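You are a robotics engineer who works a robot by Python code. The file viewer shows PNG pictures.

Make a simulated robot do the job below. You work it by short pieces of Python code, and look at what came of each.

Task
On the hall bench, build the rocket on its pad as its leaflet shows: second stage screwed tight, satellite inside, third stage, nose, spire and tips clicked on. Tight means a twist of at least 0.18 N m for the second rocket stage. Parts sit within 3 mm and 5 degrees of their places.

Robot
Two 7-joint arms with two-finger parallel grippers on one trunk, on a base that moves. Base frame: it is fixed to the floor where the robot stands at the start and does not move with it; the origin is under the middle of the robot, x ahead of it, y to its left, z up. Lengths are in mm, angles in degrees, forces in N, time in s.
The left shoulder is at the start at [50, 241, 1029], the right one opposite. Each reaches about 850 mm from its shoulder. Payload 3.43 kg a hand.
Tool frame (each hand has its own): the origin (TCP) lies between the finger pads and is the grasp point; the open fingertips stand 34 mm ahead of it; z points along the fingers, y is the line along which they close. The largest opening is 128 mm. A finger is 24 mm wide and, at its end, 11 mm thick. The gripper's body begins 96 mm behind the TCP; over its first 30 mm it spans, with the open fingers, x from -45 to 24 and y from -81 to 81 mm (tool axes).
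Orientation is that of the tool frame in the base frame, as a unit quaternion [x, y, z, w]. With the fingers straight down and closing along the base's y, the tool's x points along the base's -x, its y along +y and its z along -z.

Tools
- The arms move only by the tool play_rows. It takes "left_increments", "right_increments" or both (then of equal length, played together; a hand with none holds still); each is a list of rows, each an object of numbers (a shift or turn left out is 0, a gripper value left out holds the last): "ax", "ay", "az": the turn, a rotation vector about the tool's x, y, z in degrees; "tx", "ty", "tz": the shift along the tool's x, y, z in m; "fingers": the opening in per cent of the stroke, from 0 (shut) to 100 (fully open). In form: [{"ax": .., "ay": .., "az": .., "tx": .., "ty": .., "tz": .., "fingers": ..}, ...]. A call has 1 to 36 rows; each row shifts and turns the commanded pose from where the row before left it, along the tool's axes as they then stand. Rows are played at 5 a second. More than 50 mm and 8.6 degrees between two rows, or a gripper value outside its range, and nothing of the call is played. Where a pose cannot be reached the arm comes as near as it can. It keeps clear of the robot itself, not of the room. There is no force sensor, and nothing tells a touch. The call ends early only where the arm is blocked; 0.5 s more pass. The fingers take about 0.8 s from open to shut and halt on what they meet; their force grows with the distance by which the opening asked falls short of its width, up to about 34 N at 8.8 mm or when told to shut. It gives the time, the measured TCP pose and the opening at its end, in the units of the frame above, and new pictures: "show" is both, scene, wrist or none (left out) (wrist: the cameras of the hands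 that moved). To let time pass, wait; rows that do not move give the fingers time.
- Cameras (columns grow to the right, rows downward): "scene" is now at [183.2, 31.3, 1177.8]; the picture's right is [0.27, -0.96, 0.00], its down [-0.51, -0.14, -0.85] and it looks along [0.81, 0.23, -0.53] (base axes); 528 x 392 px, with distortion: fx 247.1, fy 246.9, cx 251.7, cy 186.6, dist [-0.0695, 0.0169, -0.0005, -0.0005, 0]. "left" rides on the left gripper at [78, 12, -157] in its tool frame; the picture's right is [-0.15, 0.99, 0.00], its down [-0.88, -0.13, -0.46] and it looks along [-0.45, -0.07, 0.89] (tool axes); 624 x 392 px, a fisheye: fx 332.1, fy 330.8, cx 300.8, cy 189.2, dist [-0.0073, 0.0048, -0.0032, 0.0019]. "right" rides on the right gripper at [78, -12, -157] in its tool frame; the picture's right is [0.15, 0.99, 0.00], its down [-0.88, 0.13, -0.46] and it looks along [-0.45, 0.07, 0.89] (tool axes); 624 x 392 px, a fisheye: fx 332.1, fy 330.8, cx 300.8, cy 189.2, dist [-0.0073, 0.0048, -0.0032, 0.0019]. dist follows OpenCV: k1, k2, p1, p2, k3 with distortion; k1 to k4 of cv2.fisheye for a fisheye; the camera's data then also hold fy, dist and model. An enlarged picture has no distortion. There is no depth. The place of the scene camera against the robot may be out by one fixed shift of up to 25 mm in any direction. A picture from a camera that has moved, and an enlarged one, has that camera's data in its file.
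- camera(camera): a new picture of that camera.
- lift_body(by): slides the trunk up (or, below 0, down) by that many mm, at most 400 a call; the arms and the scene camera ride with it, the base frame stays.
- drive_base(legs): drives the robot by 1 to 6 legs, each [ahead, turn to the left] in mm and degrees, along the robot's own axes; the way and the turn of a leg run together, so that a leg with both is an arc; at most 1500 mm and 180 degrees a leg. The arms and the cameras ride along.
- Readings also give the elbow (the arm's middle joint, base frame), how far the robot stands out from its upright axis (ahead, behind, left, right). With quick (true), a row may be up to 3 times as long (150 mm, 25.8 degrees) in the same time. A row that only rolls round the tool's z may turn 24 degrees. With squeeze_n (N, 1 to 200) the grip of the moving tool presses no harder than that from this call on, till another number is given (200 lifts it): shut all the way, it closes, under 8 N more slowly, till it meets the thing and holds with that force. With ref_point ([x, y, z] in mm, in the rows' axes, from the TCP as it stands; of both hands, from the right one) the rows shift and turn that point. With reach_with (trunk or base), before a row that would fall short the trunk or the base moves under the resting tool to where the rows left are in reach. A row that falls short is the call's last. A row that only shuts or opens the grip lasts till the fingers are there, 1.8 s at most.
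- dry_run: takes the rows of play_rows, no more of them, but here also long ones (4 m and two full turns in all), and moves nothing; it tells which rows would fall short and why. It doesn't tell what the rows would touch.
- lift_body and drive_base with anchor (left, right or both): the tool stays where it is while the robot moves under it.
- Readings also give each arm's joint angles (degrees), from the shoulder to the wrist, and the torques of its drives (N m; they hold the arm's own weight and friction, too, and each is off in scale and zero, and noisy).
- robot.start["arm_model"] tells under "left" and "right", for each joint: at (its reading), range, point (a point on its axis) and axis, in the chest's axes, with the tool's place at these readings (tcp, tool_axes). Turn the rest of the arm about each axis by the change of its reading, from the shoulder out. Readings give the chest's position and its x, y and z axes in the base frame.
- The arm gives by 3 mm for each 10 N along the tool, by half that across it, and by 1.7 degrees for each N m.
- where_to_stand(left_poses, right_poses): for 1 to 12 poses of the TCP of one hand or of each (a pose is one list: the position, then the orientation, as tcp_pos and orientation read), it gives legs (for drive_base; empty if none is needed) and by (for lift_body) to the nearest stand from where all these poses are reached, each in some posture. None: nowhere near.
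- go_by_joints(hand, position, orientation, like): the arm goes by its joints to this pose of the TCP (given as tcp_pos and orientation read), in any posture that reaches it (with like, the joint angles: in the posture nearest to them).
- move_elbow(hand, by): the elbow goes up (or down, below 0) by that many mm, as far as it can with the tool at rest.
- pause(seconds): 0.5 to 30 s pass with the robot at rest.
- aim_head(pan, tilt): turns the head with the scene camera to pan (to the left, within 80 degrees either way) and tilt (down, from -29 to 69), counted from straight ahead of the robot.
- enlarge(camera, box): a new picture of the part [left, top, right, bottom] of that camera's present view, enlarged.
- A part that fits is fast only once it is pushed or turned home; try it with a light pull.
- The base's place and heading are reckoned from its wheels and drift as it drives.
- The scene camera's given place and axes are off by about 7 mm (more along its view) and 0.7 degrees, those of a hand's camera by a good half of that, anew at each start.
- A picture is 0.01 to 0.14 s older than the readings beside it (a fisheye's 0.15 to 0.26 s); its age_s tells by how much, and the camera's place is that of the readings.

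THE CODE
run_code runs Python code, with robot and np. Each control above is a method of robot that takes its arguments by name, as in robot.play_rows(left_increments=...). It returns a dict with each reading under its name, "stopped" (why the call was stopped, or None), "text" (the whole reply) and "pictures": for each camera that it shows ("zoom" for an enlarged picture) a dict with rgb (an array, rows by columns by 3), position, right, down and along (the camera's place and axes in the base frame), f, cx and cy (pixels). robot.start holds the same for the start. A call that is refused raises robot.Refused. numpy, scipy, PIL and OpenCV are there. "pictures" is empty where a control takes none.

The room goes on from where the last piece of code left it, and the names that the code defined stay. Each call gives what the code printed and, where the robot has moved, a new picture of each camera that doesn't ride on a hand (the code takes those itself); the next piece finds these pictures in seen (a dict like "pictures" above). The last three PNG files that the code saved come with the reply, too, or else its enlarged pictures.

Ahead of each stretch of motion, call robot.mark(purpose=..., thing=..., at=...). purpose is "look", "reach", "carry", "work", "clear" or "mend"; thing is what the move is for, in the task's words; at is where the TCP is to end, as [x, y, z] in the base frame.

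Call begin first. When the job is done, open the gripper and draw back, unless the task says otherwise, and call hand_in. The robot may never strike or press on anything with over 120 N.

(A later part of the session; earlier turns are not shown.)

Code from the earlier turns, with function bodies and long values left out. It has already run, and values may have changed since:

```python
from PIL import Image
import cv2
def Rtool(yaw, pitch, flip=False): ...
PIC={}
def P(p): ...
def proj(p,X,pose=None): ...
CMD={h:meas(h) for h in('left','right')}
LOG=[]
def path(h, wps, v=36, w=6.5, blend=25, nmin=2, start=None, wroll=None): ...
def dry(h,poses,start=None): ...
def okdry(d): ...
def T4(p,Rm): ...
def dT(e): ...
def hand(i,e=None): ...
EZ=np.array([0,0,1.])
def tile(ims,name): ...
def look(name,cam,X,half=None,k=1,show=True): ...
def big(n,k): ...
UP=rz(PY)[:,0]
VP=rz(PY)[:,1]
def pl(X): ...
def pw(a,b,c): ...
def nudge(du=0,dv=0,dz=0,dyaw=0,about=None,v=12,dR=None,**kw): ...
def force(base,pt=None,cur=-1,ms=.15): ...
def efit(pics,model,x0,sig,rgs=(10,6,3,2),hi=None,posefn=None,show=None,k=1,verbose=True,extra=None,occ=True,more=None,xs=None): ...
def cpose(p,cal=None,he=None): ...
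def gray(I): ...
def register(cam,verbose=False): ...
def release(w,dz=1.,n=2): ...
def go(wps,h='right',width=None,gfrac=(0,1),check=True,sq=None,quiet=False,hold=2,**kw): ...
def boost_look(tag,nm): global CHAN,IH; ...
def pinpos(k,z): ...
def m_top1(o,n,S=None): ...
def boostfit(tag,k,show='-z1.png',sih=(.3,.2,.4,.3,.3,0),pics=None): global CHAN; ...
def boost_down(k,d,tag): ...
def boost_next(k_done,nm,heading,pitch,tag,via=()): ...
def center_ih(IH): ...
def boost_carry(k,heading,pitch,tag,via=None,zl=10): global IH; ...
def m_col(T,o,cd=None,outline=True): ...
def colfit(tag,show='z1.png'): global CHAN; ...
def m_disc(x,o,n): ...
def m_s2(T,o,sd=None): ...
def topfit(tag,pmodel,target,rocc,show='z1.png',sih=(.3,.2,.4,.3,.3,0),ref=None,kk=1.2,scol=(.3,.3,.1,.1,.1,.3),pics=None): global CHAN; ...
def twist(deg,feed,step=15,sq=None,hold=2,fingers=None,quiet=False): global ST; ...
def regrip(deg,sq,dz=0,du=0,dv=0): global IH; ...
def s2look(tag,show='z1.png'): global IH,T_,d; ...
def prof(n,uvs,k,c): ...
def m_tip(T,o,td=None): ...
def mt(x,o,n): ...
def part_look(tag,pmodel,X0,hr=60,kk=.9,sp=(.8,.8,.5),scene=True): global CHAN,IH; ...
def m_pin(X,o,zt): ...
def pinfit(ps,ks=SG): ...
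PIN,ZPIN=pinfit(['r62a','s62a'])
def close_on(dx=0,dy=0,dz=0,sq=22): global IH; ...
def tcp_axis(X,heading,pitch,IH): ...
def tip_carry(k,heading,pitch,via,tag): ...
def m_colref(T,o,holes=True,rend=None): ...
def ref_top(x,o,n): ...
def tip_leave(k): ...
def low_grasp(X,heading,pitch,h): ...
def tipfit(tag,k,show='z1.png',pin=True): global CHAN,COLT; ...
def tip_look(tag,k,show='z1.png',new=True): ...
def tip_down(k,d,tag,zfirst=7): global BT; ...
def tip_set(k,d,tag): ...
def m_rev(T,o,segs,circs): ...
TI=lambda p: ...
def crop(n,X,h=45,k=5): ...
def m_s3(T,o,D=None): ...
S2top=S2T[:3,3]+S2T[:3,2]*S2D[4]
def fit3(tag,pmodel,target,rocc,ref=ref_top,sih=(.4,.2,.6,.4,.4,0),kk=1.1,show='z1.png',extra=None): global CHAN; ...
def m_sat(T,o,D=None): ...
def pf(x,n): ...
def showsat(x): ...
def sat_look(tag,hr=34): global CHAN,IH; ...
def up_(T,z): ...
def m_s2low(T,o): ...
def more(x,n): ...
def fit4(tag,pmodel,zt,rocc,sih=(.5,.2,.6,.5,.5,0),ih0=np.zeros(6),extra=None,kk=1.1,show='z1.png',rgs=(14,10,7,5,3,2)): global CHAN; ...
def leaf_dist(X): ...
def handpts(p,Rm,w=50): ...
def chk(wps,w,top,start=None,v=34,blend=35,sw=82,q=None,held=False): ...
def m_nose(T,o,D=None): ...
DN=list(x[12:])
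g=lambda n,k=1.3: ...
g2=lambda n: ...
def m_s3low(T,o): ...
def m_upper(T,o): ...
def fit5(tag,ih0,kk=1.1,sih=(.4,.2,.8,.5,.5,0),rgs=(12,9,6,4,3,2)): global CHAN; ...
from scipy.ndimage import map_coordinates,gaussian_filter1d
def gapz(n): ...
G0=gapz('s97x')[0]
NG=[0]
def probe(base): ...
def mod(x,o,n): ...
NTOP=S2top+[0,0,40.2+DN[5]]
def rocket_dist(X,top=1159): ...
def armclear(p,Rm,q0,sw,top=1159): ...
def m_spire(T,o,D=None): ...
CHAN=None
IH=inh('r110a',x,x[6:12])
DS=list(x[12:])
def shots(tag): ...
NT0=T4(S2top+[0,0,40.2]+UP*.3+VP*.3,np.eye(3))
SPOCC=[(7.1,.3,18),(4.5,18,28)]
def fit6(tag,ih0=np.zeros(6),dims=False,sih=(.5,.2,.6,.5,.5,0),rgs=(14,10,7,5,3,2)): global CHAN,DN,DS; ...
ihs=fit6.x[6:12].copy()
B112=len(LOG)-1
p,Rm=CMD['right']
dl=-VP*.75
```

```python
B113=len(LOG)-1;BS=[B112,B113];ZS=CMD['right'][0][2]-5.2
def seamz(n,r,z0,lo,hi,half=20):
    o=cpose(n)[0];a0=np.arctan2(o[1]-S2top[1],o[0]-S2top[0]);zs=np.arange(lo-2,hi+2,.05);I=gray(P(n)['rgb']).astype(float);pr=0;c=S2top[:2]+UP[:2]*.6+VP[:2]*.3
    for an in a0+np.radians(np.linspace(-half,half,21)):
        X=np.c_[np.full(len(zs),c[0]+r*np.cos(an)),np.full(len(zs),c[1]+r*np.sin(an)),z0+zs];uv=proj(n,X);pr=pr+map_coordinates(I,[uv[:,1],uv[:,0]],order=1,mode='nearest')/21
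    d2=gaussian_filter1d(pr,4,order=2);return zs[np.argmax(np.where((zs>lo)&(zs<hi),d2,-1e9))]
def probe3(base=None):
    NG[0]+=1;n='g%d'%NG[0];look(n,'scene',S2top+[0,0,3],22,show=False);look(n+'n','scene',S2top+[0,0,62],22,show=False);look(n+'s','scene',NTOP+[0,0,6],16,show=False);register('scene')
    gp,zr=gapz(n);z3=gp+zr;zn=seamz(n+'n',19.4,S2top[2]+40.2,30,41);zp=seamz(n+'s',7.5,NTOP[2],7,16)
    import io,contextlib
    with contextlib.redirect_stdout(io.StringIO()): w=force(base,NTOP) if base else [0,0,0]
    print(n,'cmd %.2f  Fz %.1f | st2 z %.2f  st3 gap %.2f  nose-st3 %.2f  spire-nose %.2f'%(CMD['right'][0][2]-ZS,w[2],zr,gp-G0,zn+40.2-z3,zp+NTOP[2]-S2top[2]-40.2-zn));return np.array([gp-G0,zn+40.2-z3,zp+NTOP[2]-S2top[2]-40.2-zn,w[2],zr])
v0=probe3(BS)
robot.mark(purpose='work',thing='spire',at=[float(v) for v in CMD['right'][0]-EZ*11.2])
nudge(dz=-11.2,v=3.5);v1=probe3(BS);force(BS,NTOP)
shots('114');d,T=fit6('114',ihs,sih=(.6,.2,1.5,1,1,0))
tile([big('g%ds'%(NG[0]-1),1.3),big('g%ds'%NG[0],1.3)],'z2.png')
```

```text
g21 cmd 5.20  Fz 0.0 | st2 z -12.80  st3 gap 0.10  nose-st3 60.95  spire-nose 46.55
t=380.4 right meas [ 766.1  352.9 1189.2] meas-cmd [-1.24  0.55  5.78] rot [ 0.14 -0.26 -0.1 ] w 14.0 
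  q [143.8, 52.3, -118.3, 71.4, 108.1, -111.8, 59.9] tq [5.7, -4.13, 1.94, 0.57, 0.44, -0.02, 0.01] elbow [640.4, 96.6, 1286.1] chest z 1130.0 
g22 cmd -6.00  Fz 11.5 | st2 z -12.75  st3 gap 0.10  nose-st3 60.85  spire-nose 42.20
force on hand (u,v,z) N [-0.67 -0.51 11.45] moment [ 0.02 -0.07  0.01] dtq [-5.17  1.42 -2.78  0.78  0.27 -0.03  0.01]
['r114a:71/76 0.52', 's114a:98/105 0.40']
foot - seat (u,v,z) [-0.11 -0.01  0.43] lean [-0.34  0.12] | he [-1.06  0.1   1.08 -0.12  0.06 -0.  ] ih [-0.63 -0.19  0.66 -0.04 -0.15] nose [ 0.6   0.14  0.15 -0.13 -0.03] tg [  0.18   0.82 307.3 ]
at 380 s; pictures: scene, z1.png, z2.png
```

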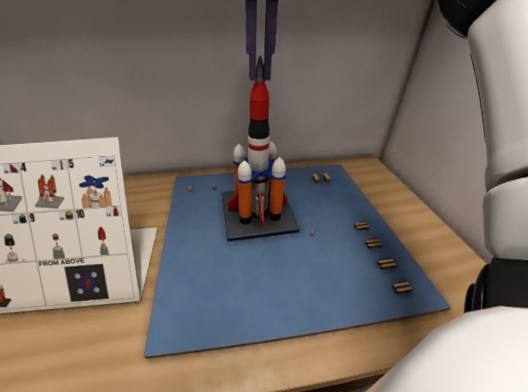

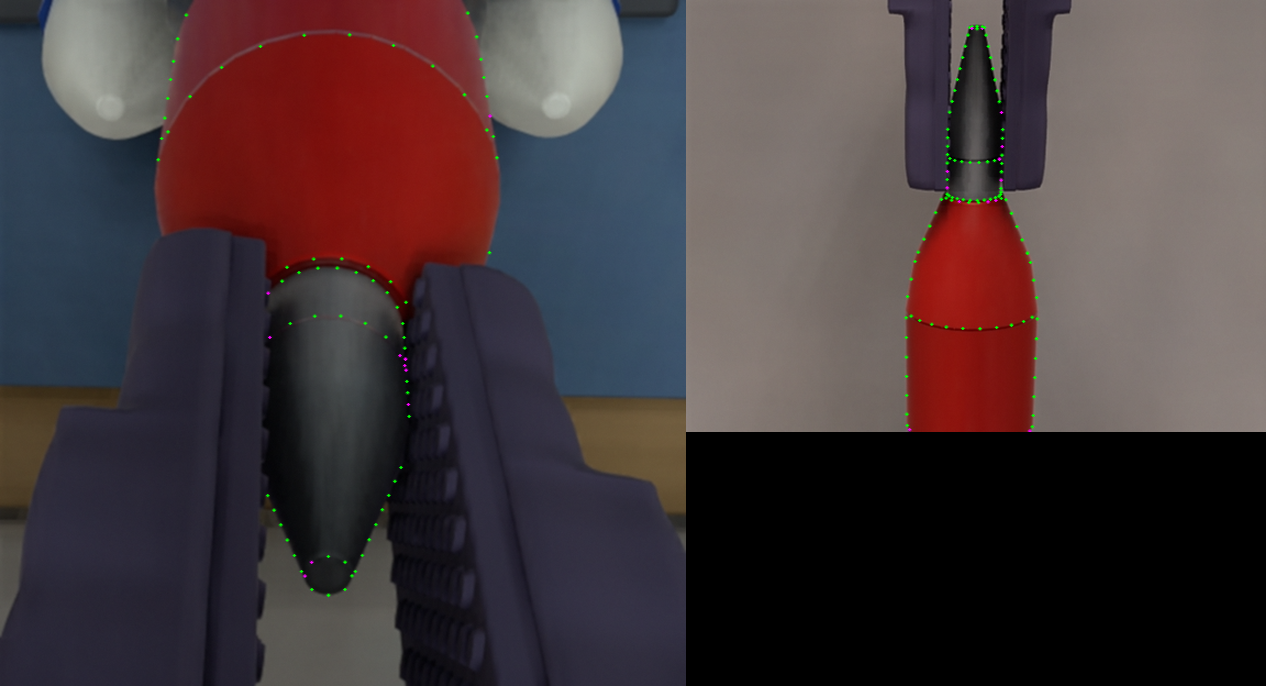

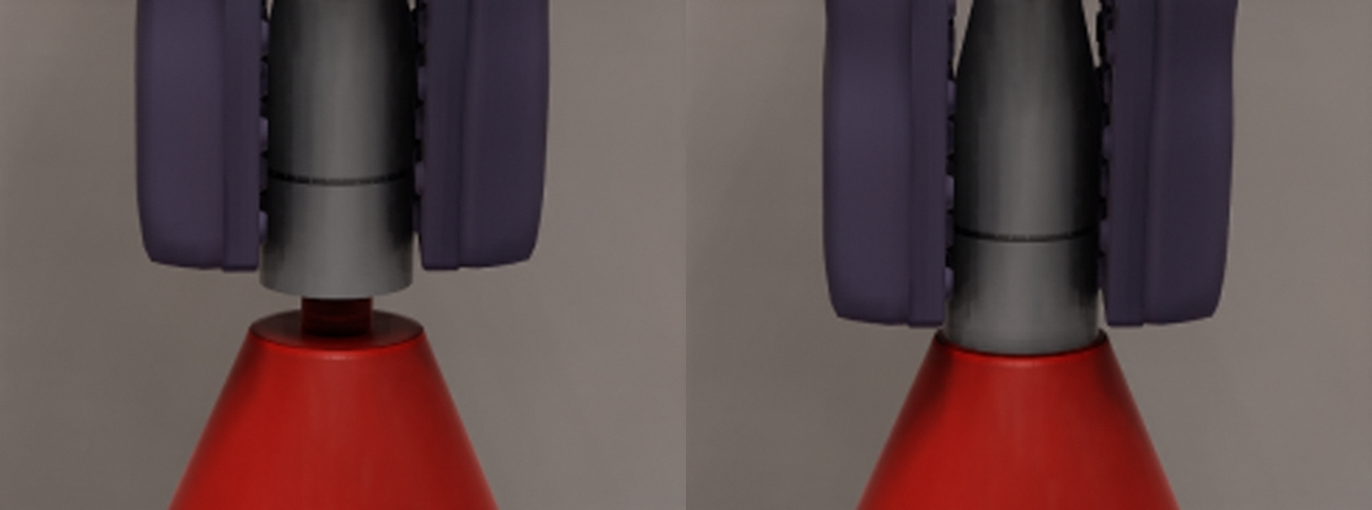

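```python
p,Rm=CMD['right']
robot.mark(purpose='work',thing='spire',at=[float(p[0]),float(p[1]),float(ZS+2)])
go([(np.r_[p[:2],ZS+1.0],Rm)],v=1.5,check=False,quiet=True);v2=probe3(BS)
for dz in (.7,.6):
    if np.any(v2[:3]-v1[:3]>.5) or v2[3]<-1.9: break
    nudge(dz=dz,v=1,quiet=True);v2=probe3(BS)
n='g%d'%NG[0];tile([g(n+'s',1.),g(n+'n',1.),g(n,1.)],'z1.png')
```

```text
g23 cmd 1.00  Fz 0.3 | st2 z -12.20  st3 gap 0.10  nose-st3 60.90  spire-nose 42.20
g24 cmd 1.70  Fz -2.9 | st2 z -12.05  st3 gap 0.05  nose-st3 60.90  spire-nose 42.15
at 383 s; pictures: scene, z1.png
```

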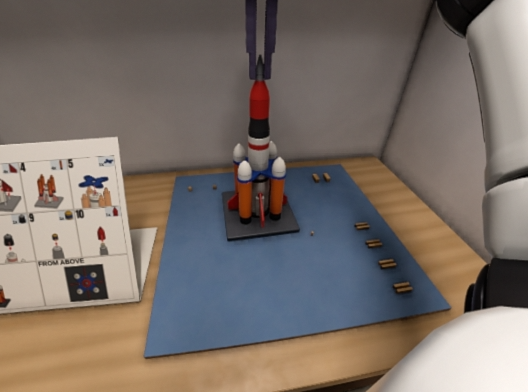

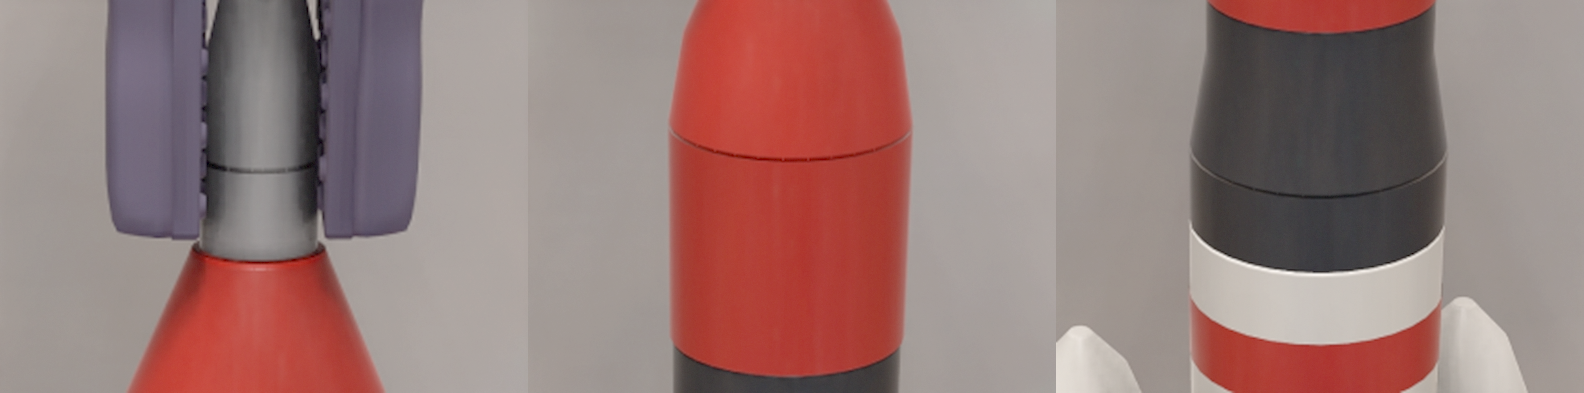

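```python
import io,contextlib
for i in range(104,144):
    h,c,m,q,tq=LOG[i];l=pl(c[0]);print(i,np.round(l,1),'m-c z %.1f'%(m[0][2]-c[0][2]),np.round(tq[:4],1))
print([(n,P(n)['hp']) for n in PIC if n[0] in 'rs' and n[1:3].isdigit() and 58<=int(n[1:3])<=79 and not n[3].isdigit() and n.endswith('a')])
```

```text
104 [ -1.9  -0.1 195.4] m-c z 0.9 [ 9.3 -1.8  4.   0.5]
105 [ -1.9  -0.1 195.4] m-c z 1.0 [ 8.9 -0.6  4.3  0.5]
106 [ -1.9  -0.1 195.4] m-c z -0.1 [11.4 -2.7  6.1  0.8]
107 [ -66.3 -142.6   24.3] m-c z 0.5 [ 5.2 -1.4  6.4  2.1]
108 [ -66.1 -141.6   22.8] m-c z 0.2 [ 5.3 -1.6  6.3  2. ]
109 [ 36.5 -37.2 178.8] m-c z -1.4 [10.9 -3.3  5.8  1. ]
110 [ 35.1 -35.2 169.9] m-c z 1.8 [10.2 -3.   5.4  1. ]
111 [ 35.1 -35.2 162.9] m-c z 3.8 [ 7.4 -2.2  3.5  1.7]
112 [ 35.3 -35.8 159.4] m-c z 4.8 [ 7.3 -1.4  3.1  1.5]
113 [ 35.3 -35.8 156.4] m-c z 7.7 [ 5.8 -1.4  1.9  1.2]
114 [ 35.3 -35.8 165.7] m-c z -2.4 [11.9 -2.3  6.5  0.7]
115 [ 35.3 -35.8 163.9] m-c z -0.5 [11.  -1.1  6.2  1. ]
116 [ 35.3 -35.8 163.9] m-c z -0.3 [11.5 -2.9  5.8  1.2]
117 [ 107.1 -176.4   23.6] m-c z 0.8 [10.9  1.   4.9  1.3]
118 [ 107.9 -176.4   22.6] m-c z 0.8 [10.2  0.7  4.9  1.3]
119 [ 36.4  36.5 179.1] m-c z -0.3 [13.2 -1.2  5.7  1.1]
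120 [ 34.8  36.3 171.6] m-c z -0.6 [11.8 -1.5  5.3  1.3]
121 [ 34.8  36.3 158.6] m-c z 6.1 [ 8.  -1.4  2.6  1.6]
122 [ 34.8  36.3 167.6] m-c z -1.7 [15.6 -2.7  7.5  0.7]
123 [ 34.8  36.3 166.9] m-c z -0.7 [14.4 -1.4  7.1  1.3]
124 [ 34.8  36.3 165.1] m-c z 0.0 [13.3 -1.3  6.   1. ]
125 [ 34.8  36.3 165.1] m-c z 0.2 [13.2 -1.7  5.6  1. ]
126 [ 157.8 -129.4   25.1] m-c z 0.1 [10.6  0.8  5.3  0.9]
127 [ 157.9 -128.1   24.6] m-c z 0.3 [11.2  0.9  5.5  0.8]
128 [-43.5  42.6 179.7] m-c z -1.6 [11.8 -1.5  5.9  0.7]
129 [-44.1  43.7 173.1] m-c z -0.1 [11.  -2.4  5.8  0. ]
130 [-44.1  43.7 160.1] m-c z 4.2 [ 8.2 -1.8  3.8  1. ]
131 [-44.1  43.7 168. ] m-c z -3.2 [13.5 -1.9  7.7  0.3]
132 [-44.1  43.7 167.3] m-c z -1.2 [13.5 -2.   7.5  0.7]
133 [-44.1  43.7 165.5] m-c z 0.6 [11.7 -1.5  6.8  0.7]
134 [-44.1  43.7 165.5] m-c z 0.7 [12.  -1.7  5.8  0.5]
135 [ 153.2 -268.1   24.7] m-c z -1.3 [ 9.  -0.6  5.   0.7]
136 [ 153.6 -266.6   25.7] m-c z -1.0 [ 8.9 -0.7  5.   0.9]
137 [-44.  -43.2 179.6] m-c z 0.8 [ 7.2 -3.8  5.9  1.2]
138 [-44.1 -44.6 172.7] m-c z 1.0 [ 5.8 -3.2  5.4  1.2]
139 [-44.1 -44.6 159.7] m-c z 6.1 [ 1.8 -2.3  1.1  1.7]
140 [-44.1 -44.6 167.9] m-c z -1.6 [ 7.  -4.1  6.7  0.8]
141 [-44.1 -44.6 166.1] m-c z 0.2 [ 6.4 -3.4  6.2  1.1]
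142 [-44.1 -44.6 166.1] m-c z 0.3 [ 6.7 -4.   6.   1. ]
143 [ 34.3 155.7  24.2] m-c z 0.8 [16.   1.2  5.3  0.9]
[('r58a', 58), ('s58a', 58), ('r59a', 59), ('s59a', 59), ('r60a', 60), ('s60a', 60), ('r61a', 61), ('s61a', 61), ('r62a', 62), ('s62a', 62), ('r63a', 63), ('s63a', 63), ('r64a', 64), ('s64a', 64), ('r65a', 64), ('s65a', 64), ('r66a', 65), ('s66a', 65), ('r67a', 66), ('s67a', 66), ('r68a', 67), ('s68a', 67), ('r69a', 68), ('s69a', 68), ('r70a', 69), ('s70a', 69), ('r71a', 70), ('s71a', 70), ('r72a', 71), ('s72a', 71), ('r73a', 73), ('s73a', 73), ('r74a', 74), ('s74a', 74), ('r75a', 75), ('s75a', 75), ('r76a', 77), ('s76a', 77), ('r77a', 78), ('s77a', 78), ('r78a', 79), ('s78a', 79), ('r79a', 81), ('s79a', 81)]
at 383 s; pictures: none, as the robot has not moved
```

```python
for nm,base,prs,pull,rel in (('tip 1',[109,110,116],113,[114,115],116),('tip 2',[119,120,125],121,[122,123,124],125),('tip 3',[128,129,134],130,[131,132,133],134),('tip 4',[137,138,142],139,[140,141],142)):
    out=[]
    for i in base+[prs]+pull:
        with contextlib.redirect_stdout(io.StringIO()): w=force(base,LOG[i][1][0]-EZ*30,cur=i)
        out.append('%d: z%.1f F%.1f'%(i,pl(LOG[i][1][0])[2],w[2]))
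    print(nm,' | '.join(out))
rows=[]
for k_,tags in (('BR',['60','61','62','63']),('BL',['67','68','69','70']),('FL',['72','73','74','75']),('FR',['76','77','78','79'])):
    ims=[]
    for t_ in tags:
        try: ims.append(np.clip(255*(crop('s%sa'%t_,PIN[k_]+[0,0,2],h=62,k=3)/255.)**.7,0,255).astype(np.uint8))
        except Exception as e: ims.append(np.zeros((372,372,3),np.uint8))
        if ims[-1].shape!=(372,372,3): ims[-1]=np.zeros((372,372,3),np.uint8)
        cv2.putText(ims[-1],k_+t_,(5,25),0,.8,(255,255,0),2)
    rows.append(np.hstack(ims))
Image.fromarray(np.vstack(rows[:2])).save('z1.png');Image.fromarray(np.vstack(rows[2:])).save('z2.png')
```

```text
tip 1 109: z178.8 F-0.4 | 110: z169.9 F1.4 | 116: z163.9 F-1.0 | 113: z156.4 F12.7 | 114: z165.7 F-3.0 | 115: z163.9 F-0.9
tip 2 119: z179.1 F-0.8 | 120: z171.6 F1.5 | 125: z165.1 F-0.7 | 121: z158.6 F10.3 | 122: z167.6 F-5.9 | 123: z166.9 F-3.4 | 124: z165.1 F-1.3
tip 3 128: z179.7 F-0.3 | 129: z173.1 F0.8 | 134: z165.5 F-0.5 | 130: z160.1 F8.8 | 131: z168.0 F-4.9 | 132: z167.3 F-4.6 | 133: z165.5 F-0.5
tip 4 137: z179.6 F-1.0 | 138: z172.7 F1.7 | 142: z166.1 F-0.7 | 139: z159.7 F13.4 | 140: z167.9 F-2.5 | 141: z166.1 F0.0
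at 383 s; pictures: z1.png, z2.png
```

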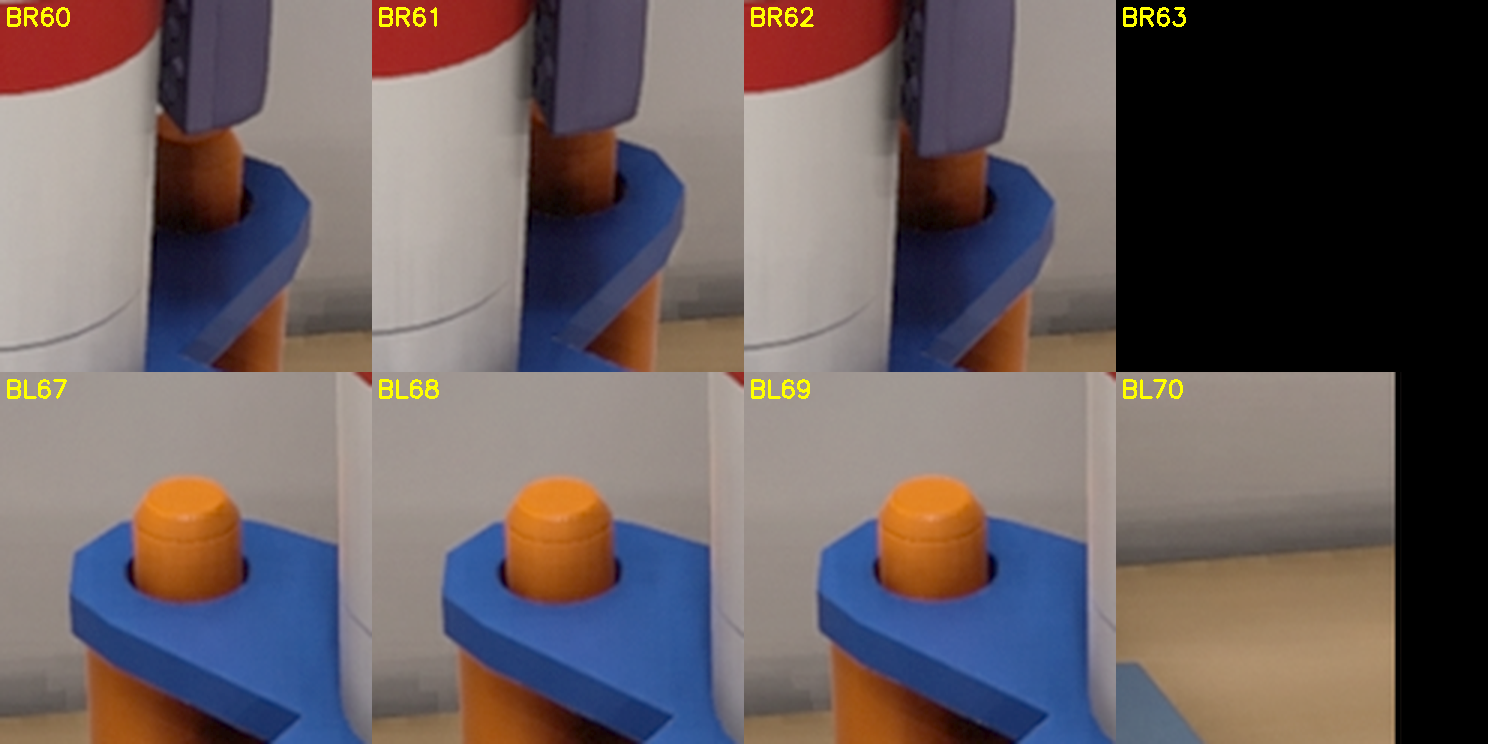

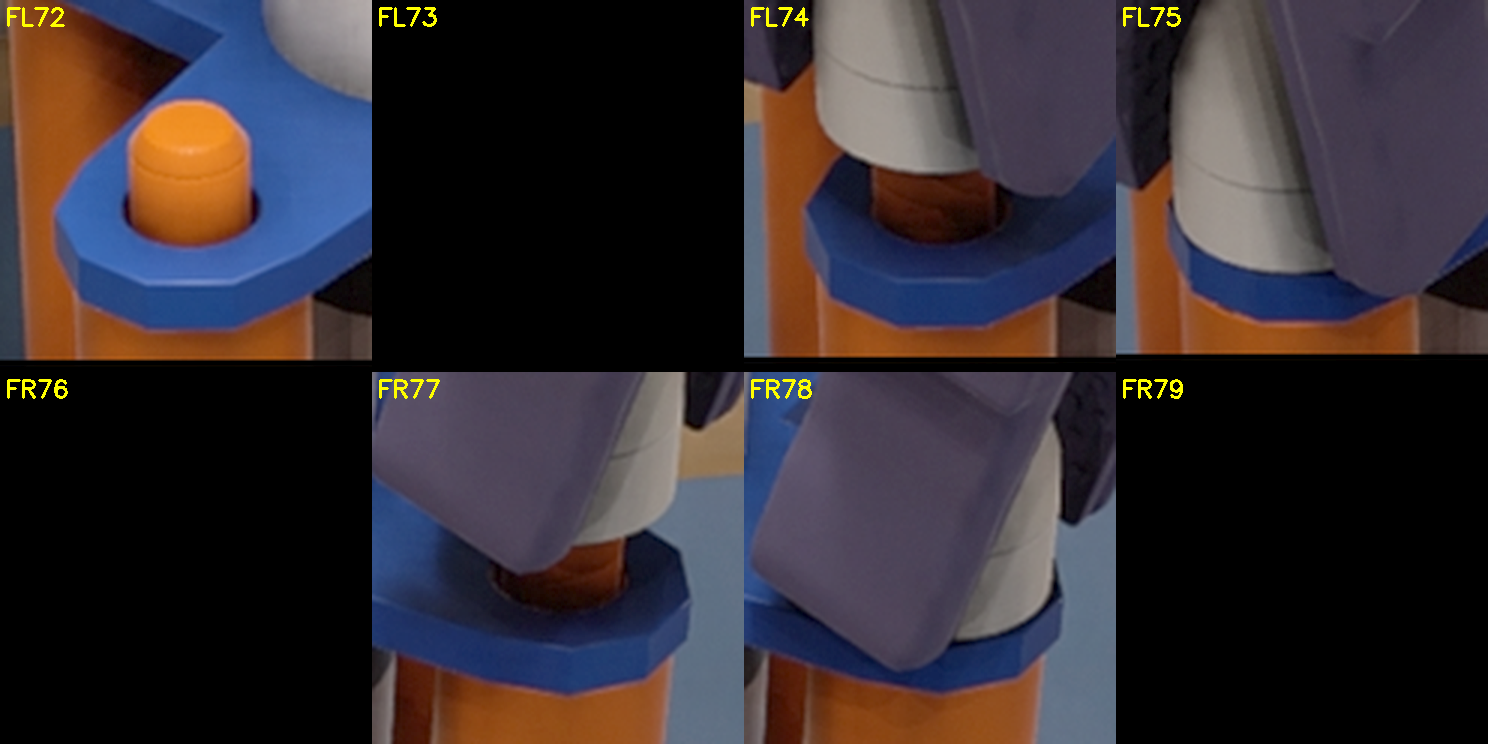

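```python
from collections import defaultdict
dd=defaultdict(list)
for n,p_ in PIC.items():
    if not n.startswith('_') and 60<=p_.get('hp',-1)<=81: dd[p_['hp']].append(n)
for k_ in sorted(dd): print(k_,dd[k_],np.round(pl(hand(k_)[:3,3]),1))
for i in (111,112,113,114,139,140): print(i,np.round(pl(LOG[i][2][0]),1))
```

```text
60 ['r60a', 's60a'] [ -0.4  -0.  195.9]
61 ['r61a', 's61a'] [ -0.9  -0.2 196.4]
62 ['r62a', 's62a', 's62t', 's62f'] [ -1.3  -0.2 196. ]
63 ['r63a', 's63a'] [ -65.7 -143.3   24.5]
64 ['r64a', 's64a', 'r65a', 's65a'] [ 38.5 -38.4 177.9]
65 ['r66a', 's66a'] [ 37.2 -35.6 166.2]
66 ['r67a', 's67a'] [ 36.6 -35.7 162.4]
67 ['r68a', 's68a'] [ 36.8 -35.8 161.6]
68 ['r69a', 's69a'] [ 36.8 -36.3 163.9]
69 ['r70a', 's70a'] [ 106.7 -176.7   24.3]
70 ['r71a', 's71a'] [ 38.4  36.7 178.8]
71 ['r72a', 's72a'] [ 36.5  36.2 163. ]
72 ['r721a', 's721a'] [ 36.1  35.4 166.5]
73 ['r73a', 's73a'] [ 158.6 -130.    25.4]
74 ['r74a', 's74a'] [-41.8  41.4 179.1]
75 ['r75a', 's75a'] [-42.3  44.3 163.6]
76 ['r751a', 's751a'] [-42.4  44.2 166.2]
77 ['r76a', 's76a', 's76p'] [ 154.1 -267.4   24.2]
78 ['r77a', 's77a'] [-42.4 -41.7 180.4]
79 ['r78a', 's78a'] [-43.  -43.2 164.8]
80 ['r781a', 's781a', 's78n', 'l78n', 'l78s'] [-43.3 -44.3 166.6]
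81 ['r79a', 's79a'] [ 35.7 156.1  24. ]
111 [ 36.3 -35.7 166.7]
112 [ 35.4 -36.1 164.2]
113 [ 35.6 -36.3 164.1]
114 [ 35.5 -36.5 163.3]
139 [-44.1 -43.4 165.9]
140 [-44.7 -45.1 166.4]
at 383 s; pictures: none, as the robot has not moved
```

```python
def rect(n,X,hw=26,hh=24,s=8):
    # view-aligned patch in mm about X, so that pictures from different moments line up
    o=cpose(n)[0];d=X-o;d/=np.linalg.norm(d);e1=np.cross(d,EZ);e1/=np.linalg.norm(e1);e2=np.cross(e1,d)
    a,b=np.meshgrid(np.arange(-hw,hw,1/s),np.arange(hh,-hh,-1/s));W=X+a[...,None]*e1+b[...,None]*e2;uv=proj(n,W.reshape(-1,3)).reshape(*a.shape,2).astype(np.float32)
    im=cv2.remap(P(n)['rgb'],uv[...,0],uv[...,1],cv2.INTER_CUBIC);im=np.clip(255*(im/255.)**.7,0,255).astype(np.uint8)
    for z in (-15,-10,-5,0,5,10): y=int((hh-z)*s);im[y,::6]=(0,255,0)
    cv2.putText(im,n,(5,25),0,.8,(255,255,0),2);return im
look('s115FR','scene',PIN['FR'],24,show=False);look('s115BR','scene',PIN['BR'],24,show=False)
r1=[rect(n,PIN['BR']) for n in ('s68a','s69a','s115BR')];r2=[rect(n,PIN['FR']) for n in ('s78a','s781a','s115FR')];r3=[rect(n,PIN['FL']) for n in ('s75a','s751a')]+[rect('s721a',PIN['BL'])]
Image.fromarray(np.vstack([np.hstack(r1),np.hstack(r2),np.hstack(r3)])).save('z1.png')
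```

```text
at 383 s; pictures: z1.png
```

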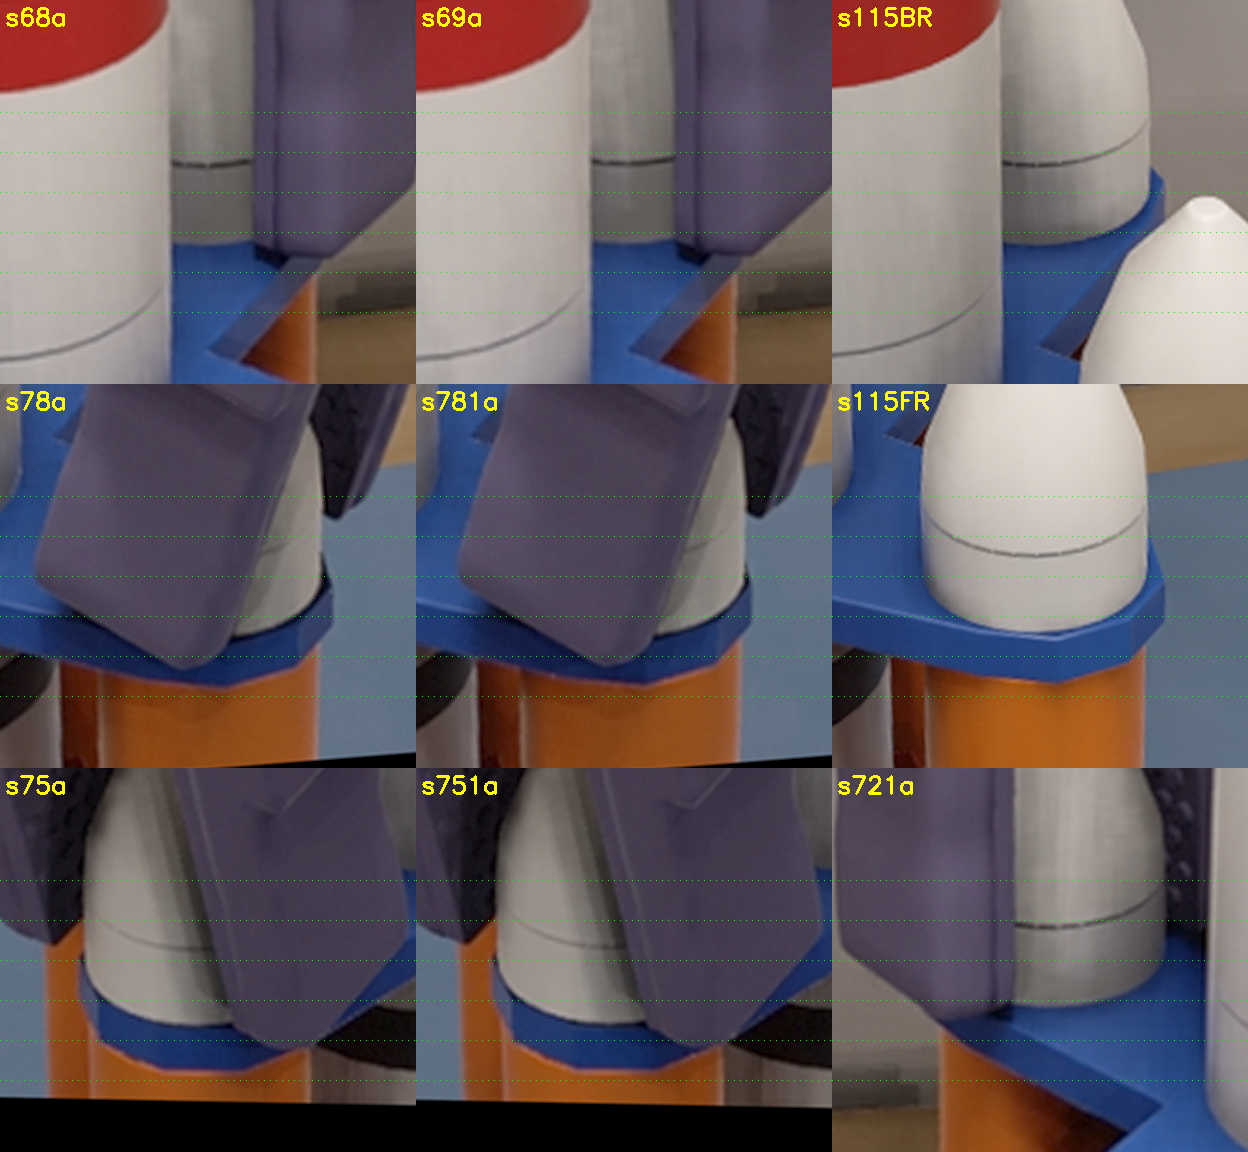

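```python
for nm,base,idx in (('tip 1',[109,116],[110,111,112,113,114,115]),('tip 2',[119,125],[120,121,122,123,124]),('tip 3',[128,134],[129,130,131,132,133]),('tip 4',[137,142],[138,139,140,141])):
    out=[]
    for i in idx:
        with contextlib.redirect_stdout(io.StringIO()): w=force(base,LOG[i][1][0]-EZ*30,cur=i)
        out.append('%d z%.1f (%.1f %.1f %.1f)'%(i,pl(LOG[i][1][0])[2],w[:3]@UP,w[:3]@VP,w[2]))
    print(nm,' | '.join(out))
r1=[rect(n,PIN['BR'],hw=19) for n in ('s64a','s66a','s67a','s68a','s69a')]
Image.fromarray(np.hstack(r1)).save('z1.png')
for n in ('s66a','s67a','s68a','s69a','s115BR'):
    o=cpose(n)[0];a0=np.arctan2(o[1]-PIN['BR'][1],o[0]-PIN['BR'][0]);zs=np.arange(5,20,.05);I=gray(P(n)['rgb']).astype(float);pr=0
    for an in a0+np.radians(np.linspace(-22,10,15)):
        X=np.c_[np.full(len(zs),PIN['BR'][0]+14*np.cos(an)),np.full(len(zs),PIN['BR'][1]+14*np.sin(an)),PIN['BR'][2]+zs];uv=proj(n,X);pr=pr+map_coordinates(I,[uv[:,1],uv[:,0]],order=1,mode='nearest')
    print(n,'seam z',zs[np.argmax(gaussian_filter1d(pr,4,order=2))].round(2))
```

```text
tip 1 110 z169.9 (-0.1 -0.3 2.1) | 111 z162.9 (0.4 -1.4 9.6) | 112 z159.4 (0.2 0.0 9.9) | 113 z156.4 (-0.7 0.1 13.4) | 114 z165.7 (-0.8 1.7 -2.3) | 115 z163.9 (-0.5 2.4 -0.2)
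tip 2 120 z171.6 (0.4 -0.1 2.2) | 121 z158.6 (1.0 -1.0 11.0) | 122 z167.6 (-1.0 -1.4 -5.1) | 123 z166.9 (-0.7 -0.7 -2.7) | 124 z165.1 (-0.0 0.4 -0.5)
tip 3 129 z173.1 (-0.6 -0.8 1.2) | 130 z160.1 (0.0 -2.0 9.2) | 131 z168.0 (0.4 -1.0 -4.5) | 132 z167.3 (0.8 -1.0 -4.2) | 133 z165.5 (-0.7 -0.9 -0.1)
tip 4 138 z172.7 (-0.2 0.3 2.5) | 139 z159.7 (0.3 0.2 14.2) | 140 z167.9 (-0.2 0.5 -1.6) | 141 z166.1 (-0.8 -0.1 0.8)
s66a seam z 15.4
s67a seam z 11.65
s68a seam z 11.7
s69a seam z 11.95
s115BR seam z 11.7
at 383 s; pictures: z1.png
```

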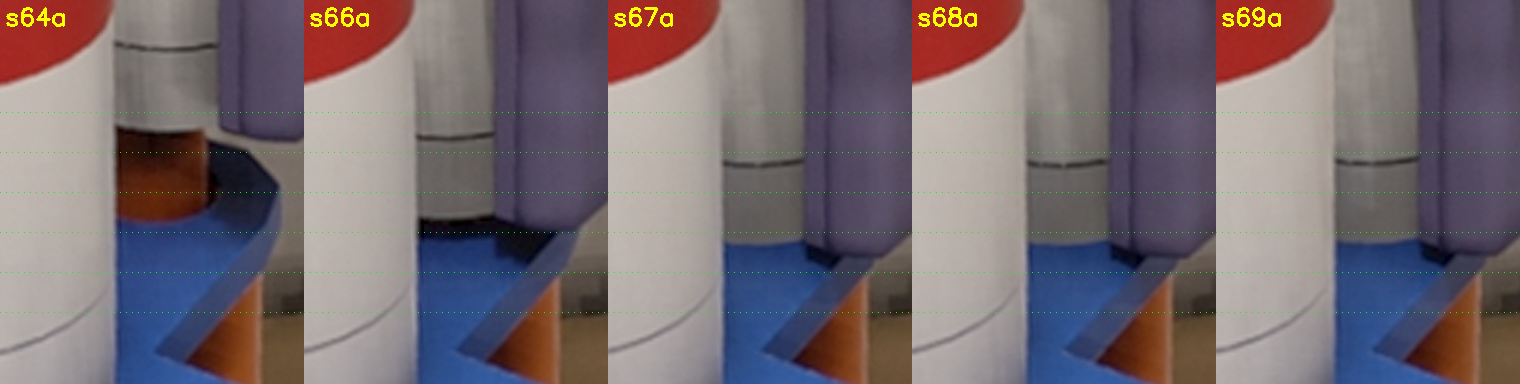

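```python
p,Rm=CMD['right'];h1=np.array([np.cos(np.radians(10)),np.sin(np.radians(10)),0]);st=(p-EZ*1.5,Rm)
pe=np.r_[pw(-70,-135,0)[:2],1170];Re=Rtool(5,78)
wps=[(p-h1*50+[0,0,2],Rm),(pe,Re)]
ps=path('right',wps,v=28,blend=18,start=st)
print([round(rocket_dist(handpts(a,b,60),1193)) for a,b in ps]);print(np.round([pl(a) for a,b in ps]).T);d=dry('right',ps);print(d['text'])
assert okdry(d) and min(rocket_dist(handpts(a,b,60),1193) for a,b in ps)>15
robot.mark(purpose='clear',thing='spire',at=[float(v) for v in pe])
nudge(dz=-1.5,v=1.5,hold=0,quiet=True)
release(60,dz=0,n=2)
go(wps,width=110,gfrac=(.3,.9),v=28,blend=18)
v3=probe3()
print('against the pressed state',v3[:3]-v1[:3])
look('sF1','scene',pw(0,0,175),100,show=False);look('sF2','scene',pw(0,0,45),52,show=False);look('lF1','left',pw(0,0,60),70,show=False)
tile([big('sF1',2.4)],'z1.png');tile([big('sF2',1.45),big('lF1',1.2)],'z2.png')
```

```text
[32, 38, 36, 25, 30, 44, 64, 82, 91]
[[ -16.  -40.  -54.  -57.  -60.  -63.  -66.  -69.  -70.]
 [   2.    5.   -7.  -31.  -56.  -81. -106. -125. -135.]
 [ 347.  349.  348.  344.  340.  336.  331.  328.  327.]]
right hand would fall short: row 7, 8, 9 (row 7: joint 1, 6 at its end (1 is at the shoulder); short by 21.0 mm and 1.0 degrees; another posture of the arm reaches the last pose; with reach_with the robot looks for a place from which the rows are in reach)
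Traceback (most recent call last):
  File "code189", line 6, in <module>
    assert okdry(d) and min(rocket_dist(handpts(a,b,60),1193) for a,b in ps)>15
           ^^^^^^^^^^^^^^^^^^^^^^^^^^^^^^^^^^^^^^^^^^^^^^^^^^^^^^^^^^^^^^^^^^^^
AssertionError
at 383 s; pictures: scene
```

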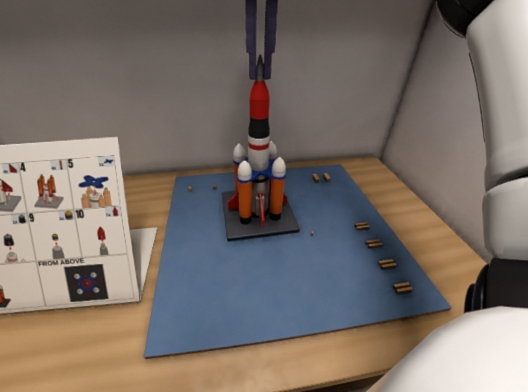

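```python
for pe,Re in ((np.r_[pw(-40,-175,0)[:2],1110],Rtool(5,83)),(np.r_[pw(-30,-190,0)[:2],1080],Rtool(5,83)),(np.r_[pw(-20,-190,0)[:2],1060],Rtool(0,83))):
    wps=[(p-h1*50+[0,0,0],Rm),(pe,Re)]
    ps=path('right',wps,v=28,blend=18,start=st);cl=[round(rocket_dist(handpts(a,b,60),1193)) for a,b in ps];d=dry('right',ps);print(cl,d['text'][:200])
    if okdry(d) and min(cl)>15: break
else: raise RuntimeError('none')
robot.mark(purpose='clear',thing='spire',at=[float(v) for v in pe])
nudge(dz=-1.5,v=1.5,hold=0,quiet=True)
release(60,dz=0,n=2)
go(wps,width=110,gfrac=(.45,.95),v=28,blend=18)
v3=probe3()
print('against the pressed state',v3[:3]-v1[:3])
look('sF1','scene',pw(0,0,175),100,show=False);look('sF2','scene',pw(0,0,45),52,show=False);look('lF1','left',pw(0,0,60),70,show=False)
tile([big('sF1',2.4)],'z1.png');tile([big('sF2',1.45),big('lF1',1.2)],'z2.png')
```

```text
[32, 38, 32, 15, 13, 27, 44, 57, 70, 85, 92] right hand would fall short: row 8, 9, 10, 11 (row 8: joint 1, 6 at its end (1 is at the shoulder); short by 8.0 mm and 0.0 degrees; another posture of the arm reaches the last pose; with reach_with t
[32, 38, 32, 12, 9, 22, 37, 44, 59, 79, 95, 103] right hand would fall short: row 9, 10, 11, 12 (row 9: joint 1, 6 at its end (1 is at the shoulder); short by 15.0 mm and 0.0 degrees; another posture of the arm reaches the last pose; with reach_with
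[32, 38, 29, 7, 5, 17, 30, 37, 55, 76, 85, 91] right hand would fall short: row 10, 11, 12 (row 10: joint 1, 6 at its end (1 is at the shoulder); short by 19.0 mm and 1.0 degrees; another posture of the arm reaches the last pose; with reach_with t
Traceback (most recent call last):
  File "code190", line 5, in <module>
    else: raise RuntimeError('none')
          ^^^^^^^^^^^^^^^^^^^^^^^^^^
RuntimeError: none
at 383 s; pictures: scene
```

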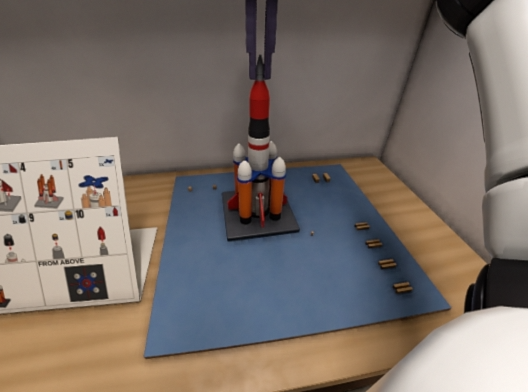

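```python
opts=[]
for first,(u_,v_,z_),hd,pt in ((-56,(-95,110,1190),20,76),(-56,(-110,90,1190),20,72),(-56,(-120,40,1190),15,70),(-56,(-125,15,1195),10,68),(60,(95,-120,1150),15,78),(60,(100,-140,1130),15,78)):
    pe=np.r_[pw(u_,v_,0)[:2],z_];wps=[(p+h1*first,Rm),(pe,Rtool(hd,pt))]
    ps=path('right',wps,v=28,blend=18,start=st);cl=[round(rocket_dist(handpts(a,b,60),1193)) for a,b in ps];d=dry('right',ps)
    print(first,u_,v_,z_,cl,'leaf %.0f'%min(leaf_dist(handpts(a,b,110)) for a,b in ps),d['text'][:110]);opts.append(wps)
```

```text
-56 -95 110 1190 [32, 38, 46, 47, 54, 68, 81, 89] leaf 114 every row is in reach
-56 -110 90 1190 [32, 40, 49, 54, 67, 80, 88] leaf 133 every row is in reach
-56 -120 40 1190 [32, 40, 54, 67, 81, 88] leaf 174 every row is in reach
-56 -125 15 1195 [32, 39, 55, 74, 90, 98] leaf 191 every row is in reach
60 95 -120 1150 [31, 40, 48, 50, 60, 72, 73, 76] leaf 207 every row is in reach
60 100 -140 1130 [31, 40, 48, 49, 58, 68, 68, 75, 81] leaf 207 every row is in reach
at 383 s; pictures: scene
```

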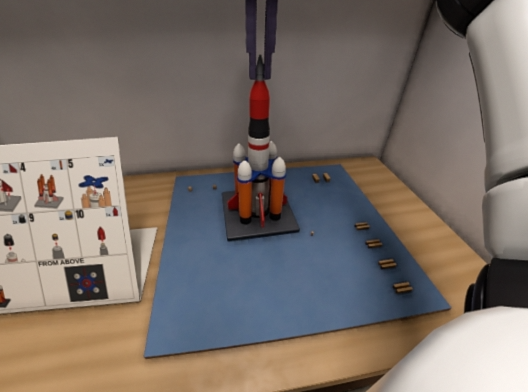

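```python
wps=opts[3]
robot.mark(purpose='clear',thing='spire',at=[float(v) for v in wps[-1][0]])
nudge(dz=-1.5,v=1.5,hold=0,quiet=True)
release(60,dz=0,n=2)
go(wps,width=120,gfrac=(0,.8),v=28,blend=18)
v3=probe3()
print('against the pressed state',v3[:3]-v1[:3])
look('sF1','scene',pw(0,0,175),100,show=False);look('sF2','scene',pw(0,0,45),52,show=False);look('lF1','left',pw(0,0,60),70,show=False)
tile([big('sF1',2.4)],'z1.png');tile([big('sF2',1.45),big('lF1',1.2)],'z2.png')
```

```text
t=386.9 right meas [ 646.7  327.4 1193.5] meas-cmd [-0.15 -0.17 -1.5 ] rot [ 0.21  0.03 -0.26] w 120.3 
  q [157.1, 58.0, -114.5, 108.8, 109.6, -112.4, 88.7] tq [7.77, -4.68, 4.44, -1.42, -0.03, -0.19, 0.06] elbow [627.9, 45.9, 1287.4] chest z 1129.7 
g25 cmd 5.58  Fz 0.0 | st2 z -12.70  st3 gap 0.05  nose-st3 60.90  spire-nose 42.30
against the pressed state [-0.05  0.05  0.1 ]
at 387 s; pictures: scene, z1.png, z2.png
```

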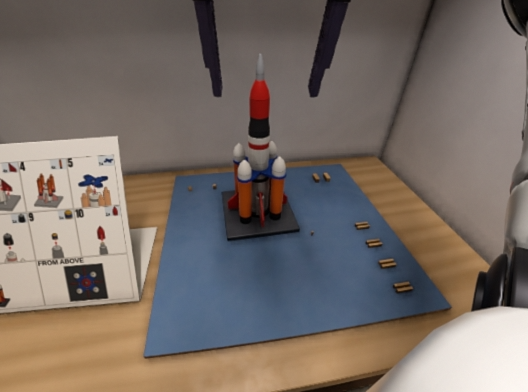

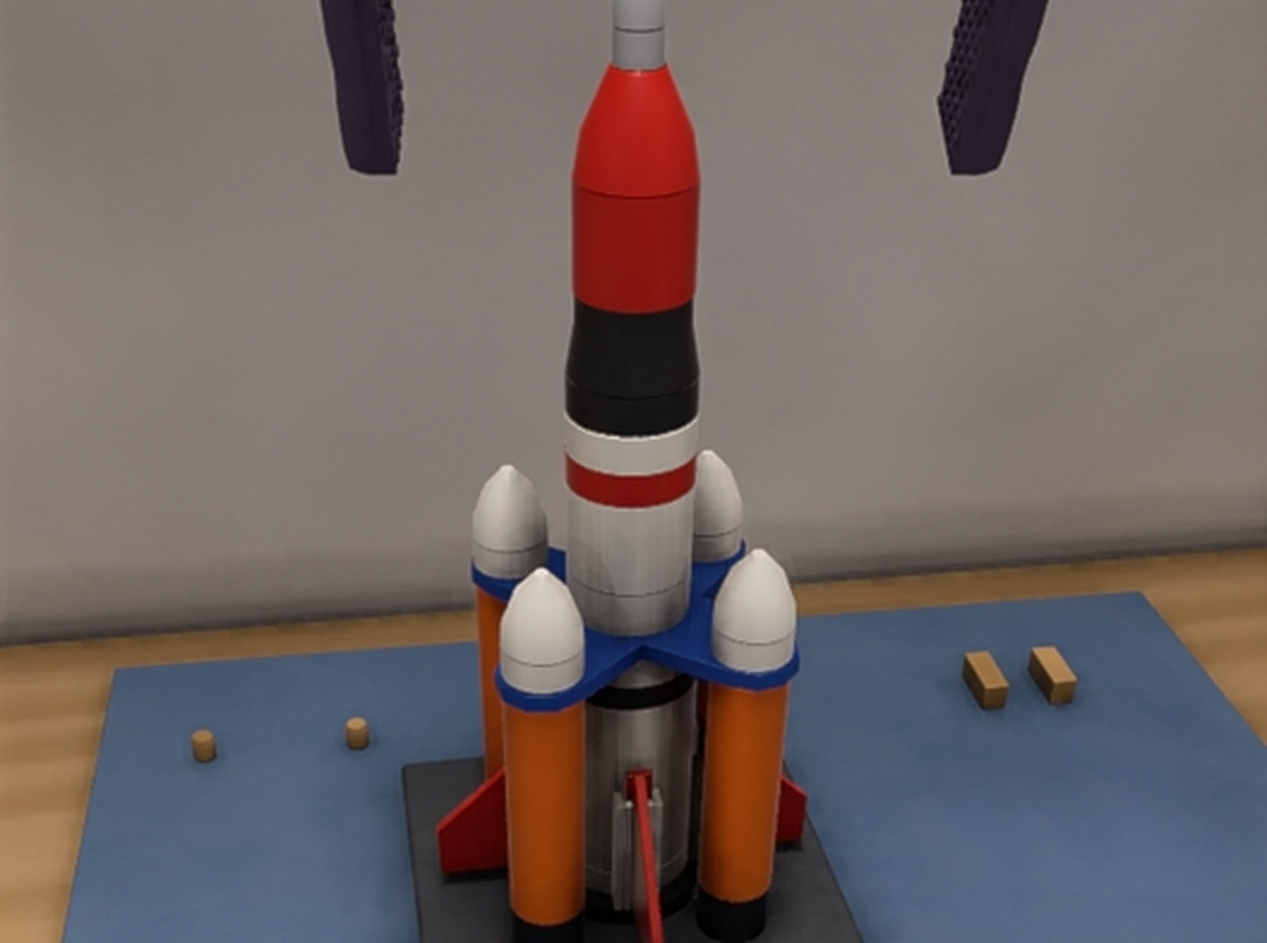

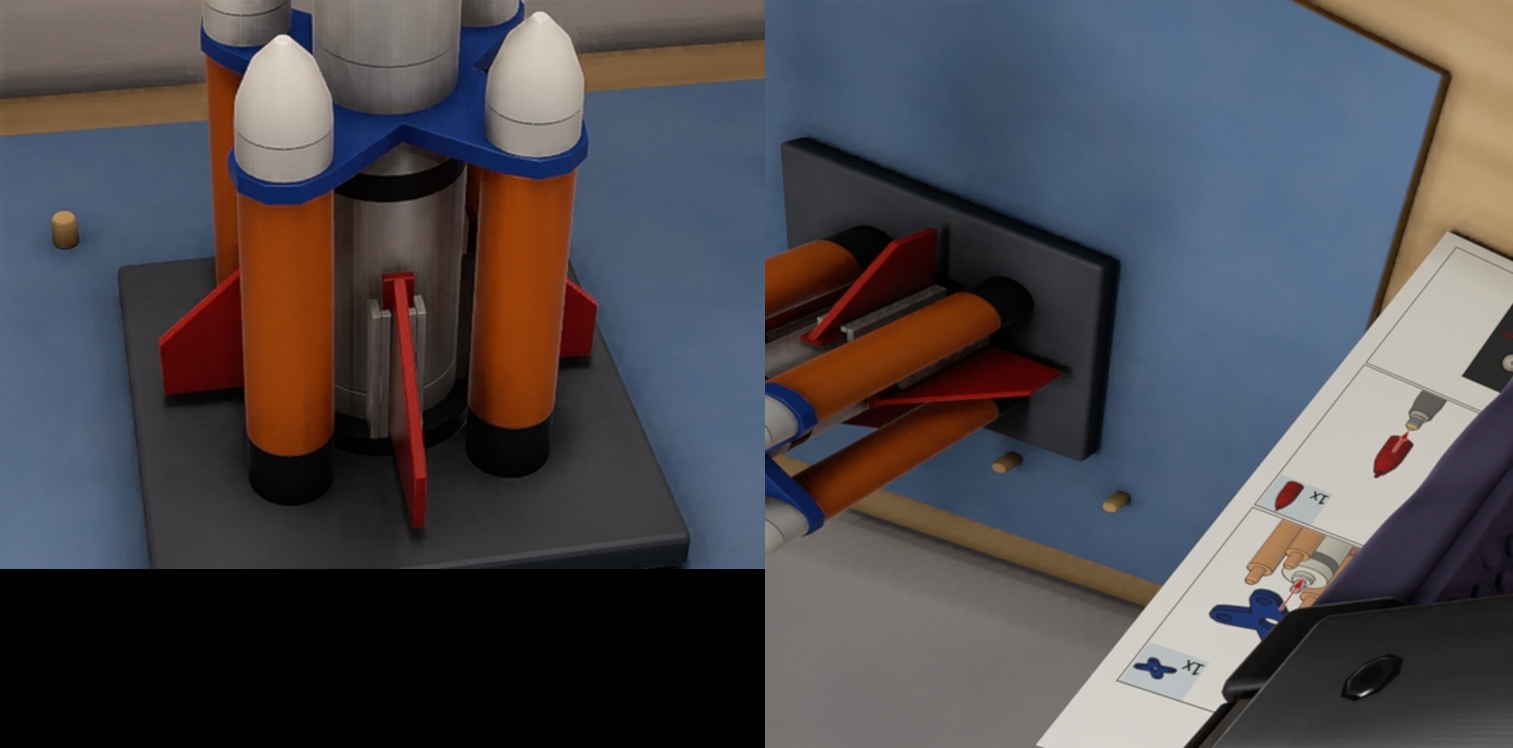

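```python
z=robot.enlarge(camera='scene',box=[0,135,150,315])['pictures']['zoom']['rgb']
look('rF','right',pw(0,0,150),105,show=False)
Image.fromarray(z).resize((z.shape[1]*2,z.shape[0]*2),Image.LANCZOS).save('z1.png')
tile([big('rF',1.6)],'z2.png')
```

```text
at 387 s; pictures: z1.png, z2.png
```

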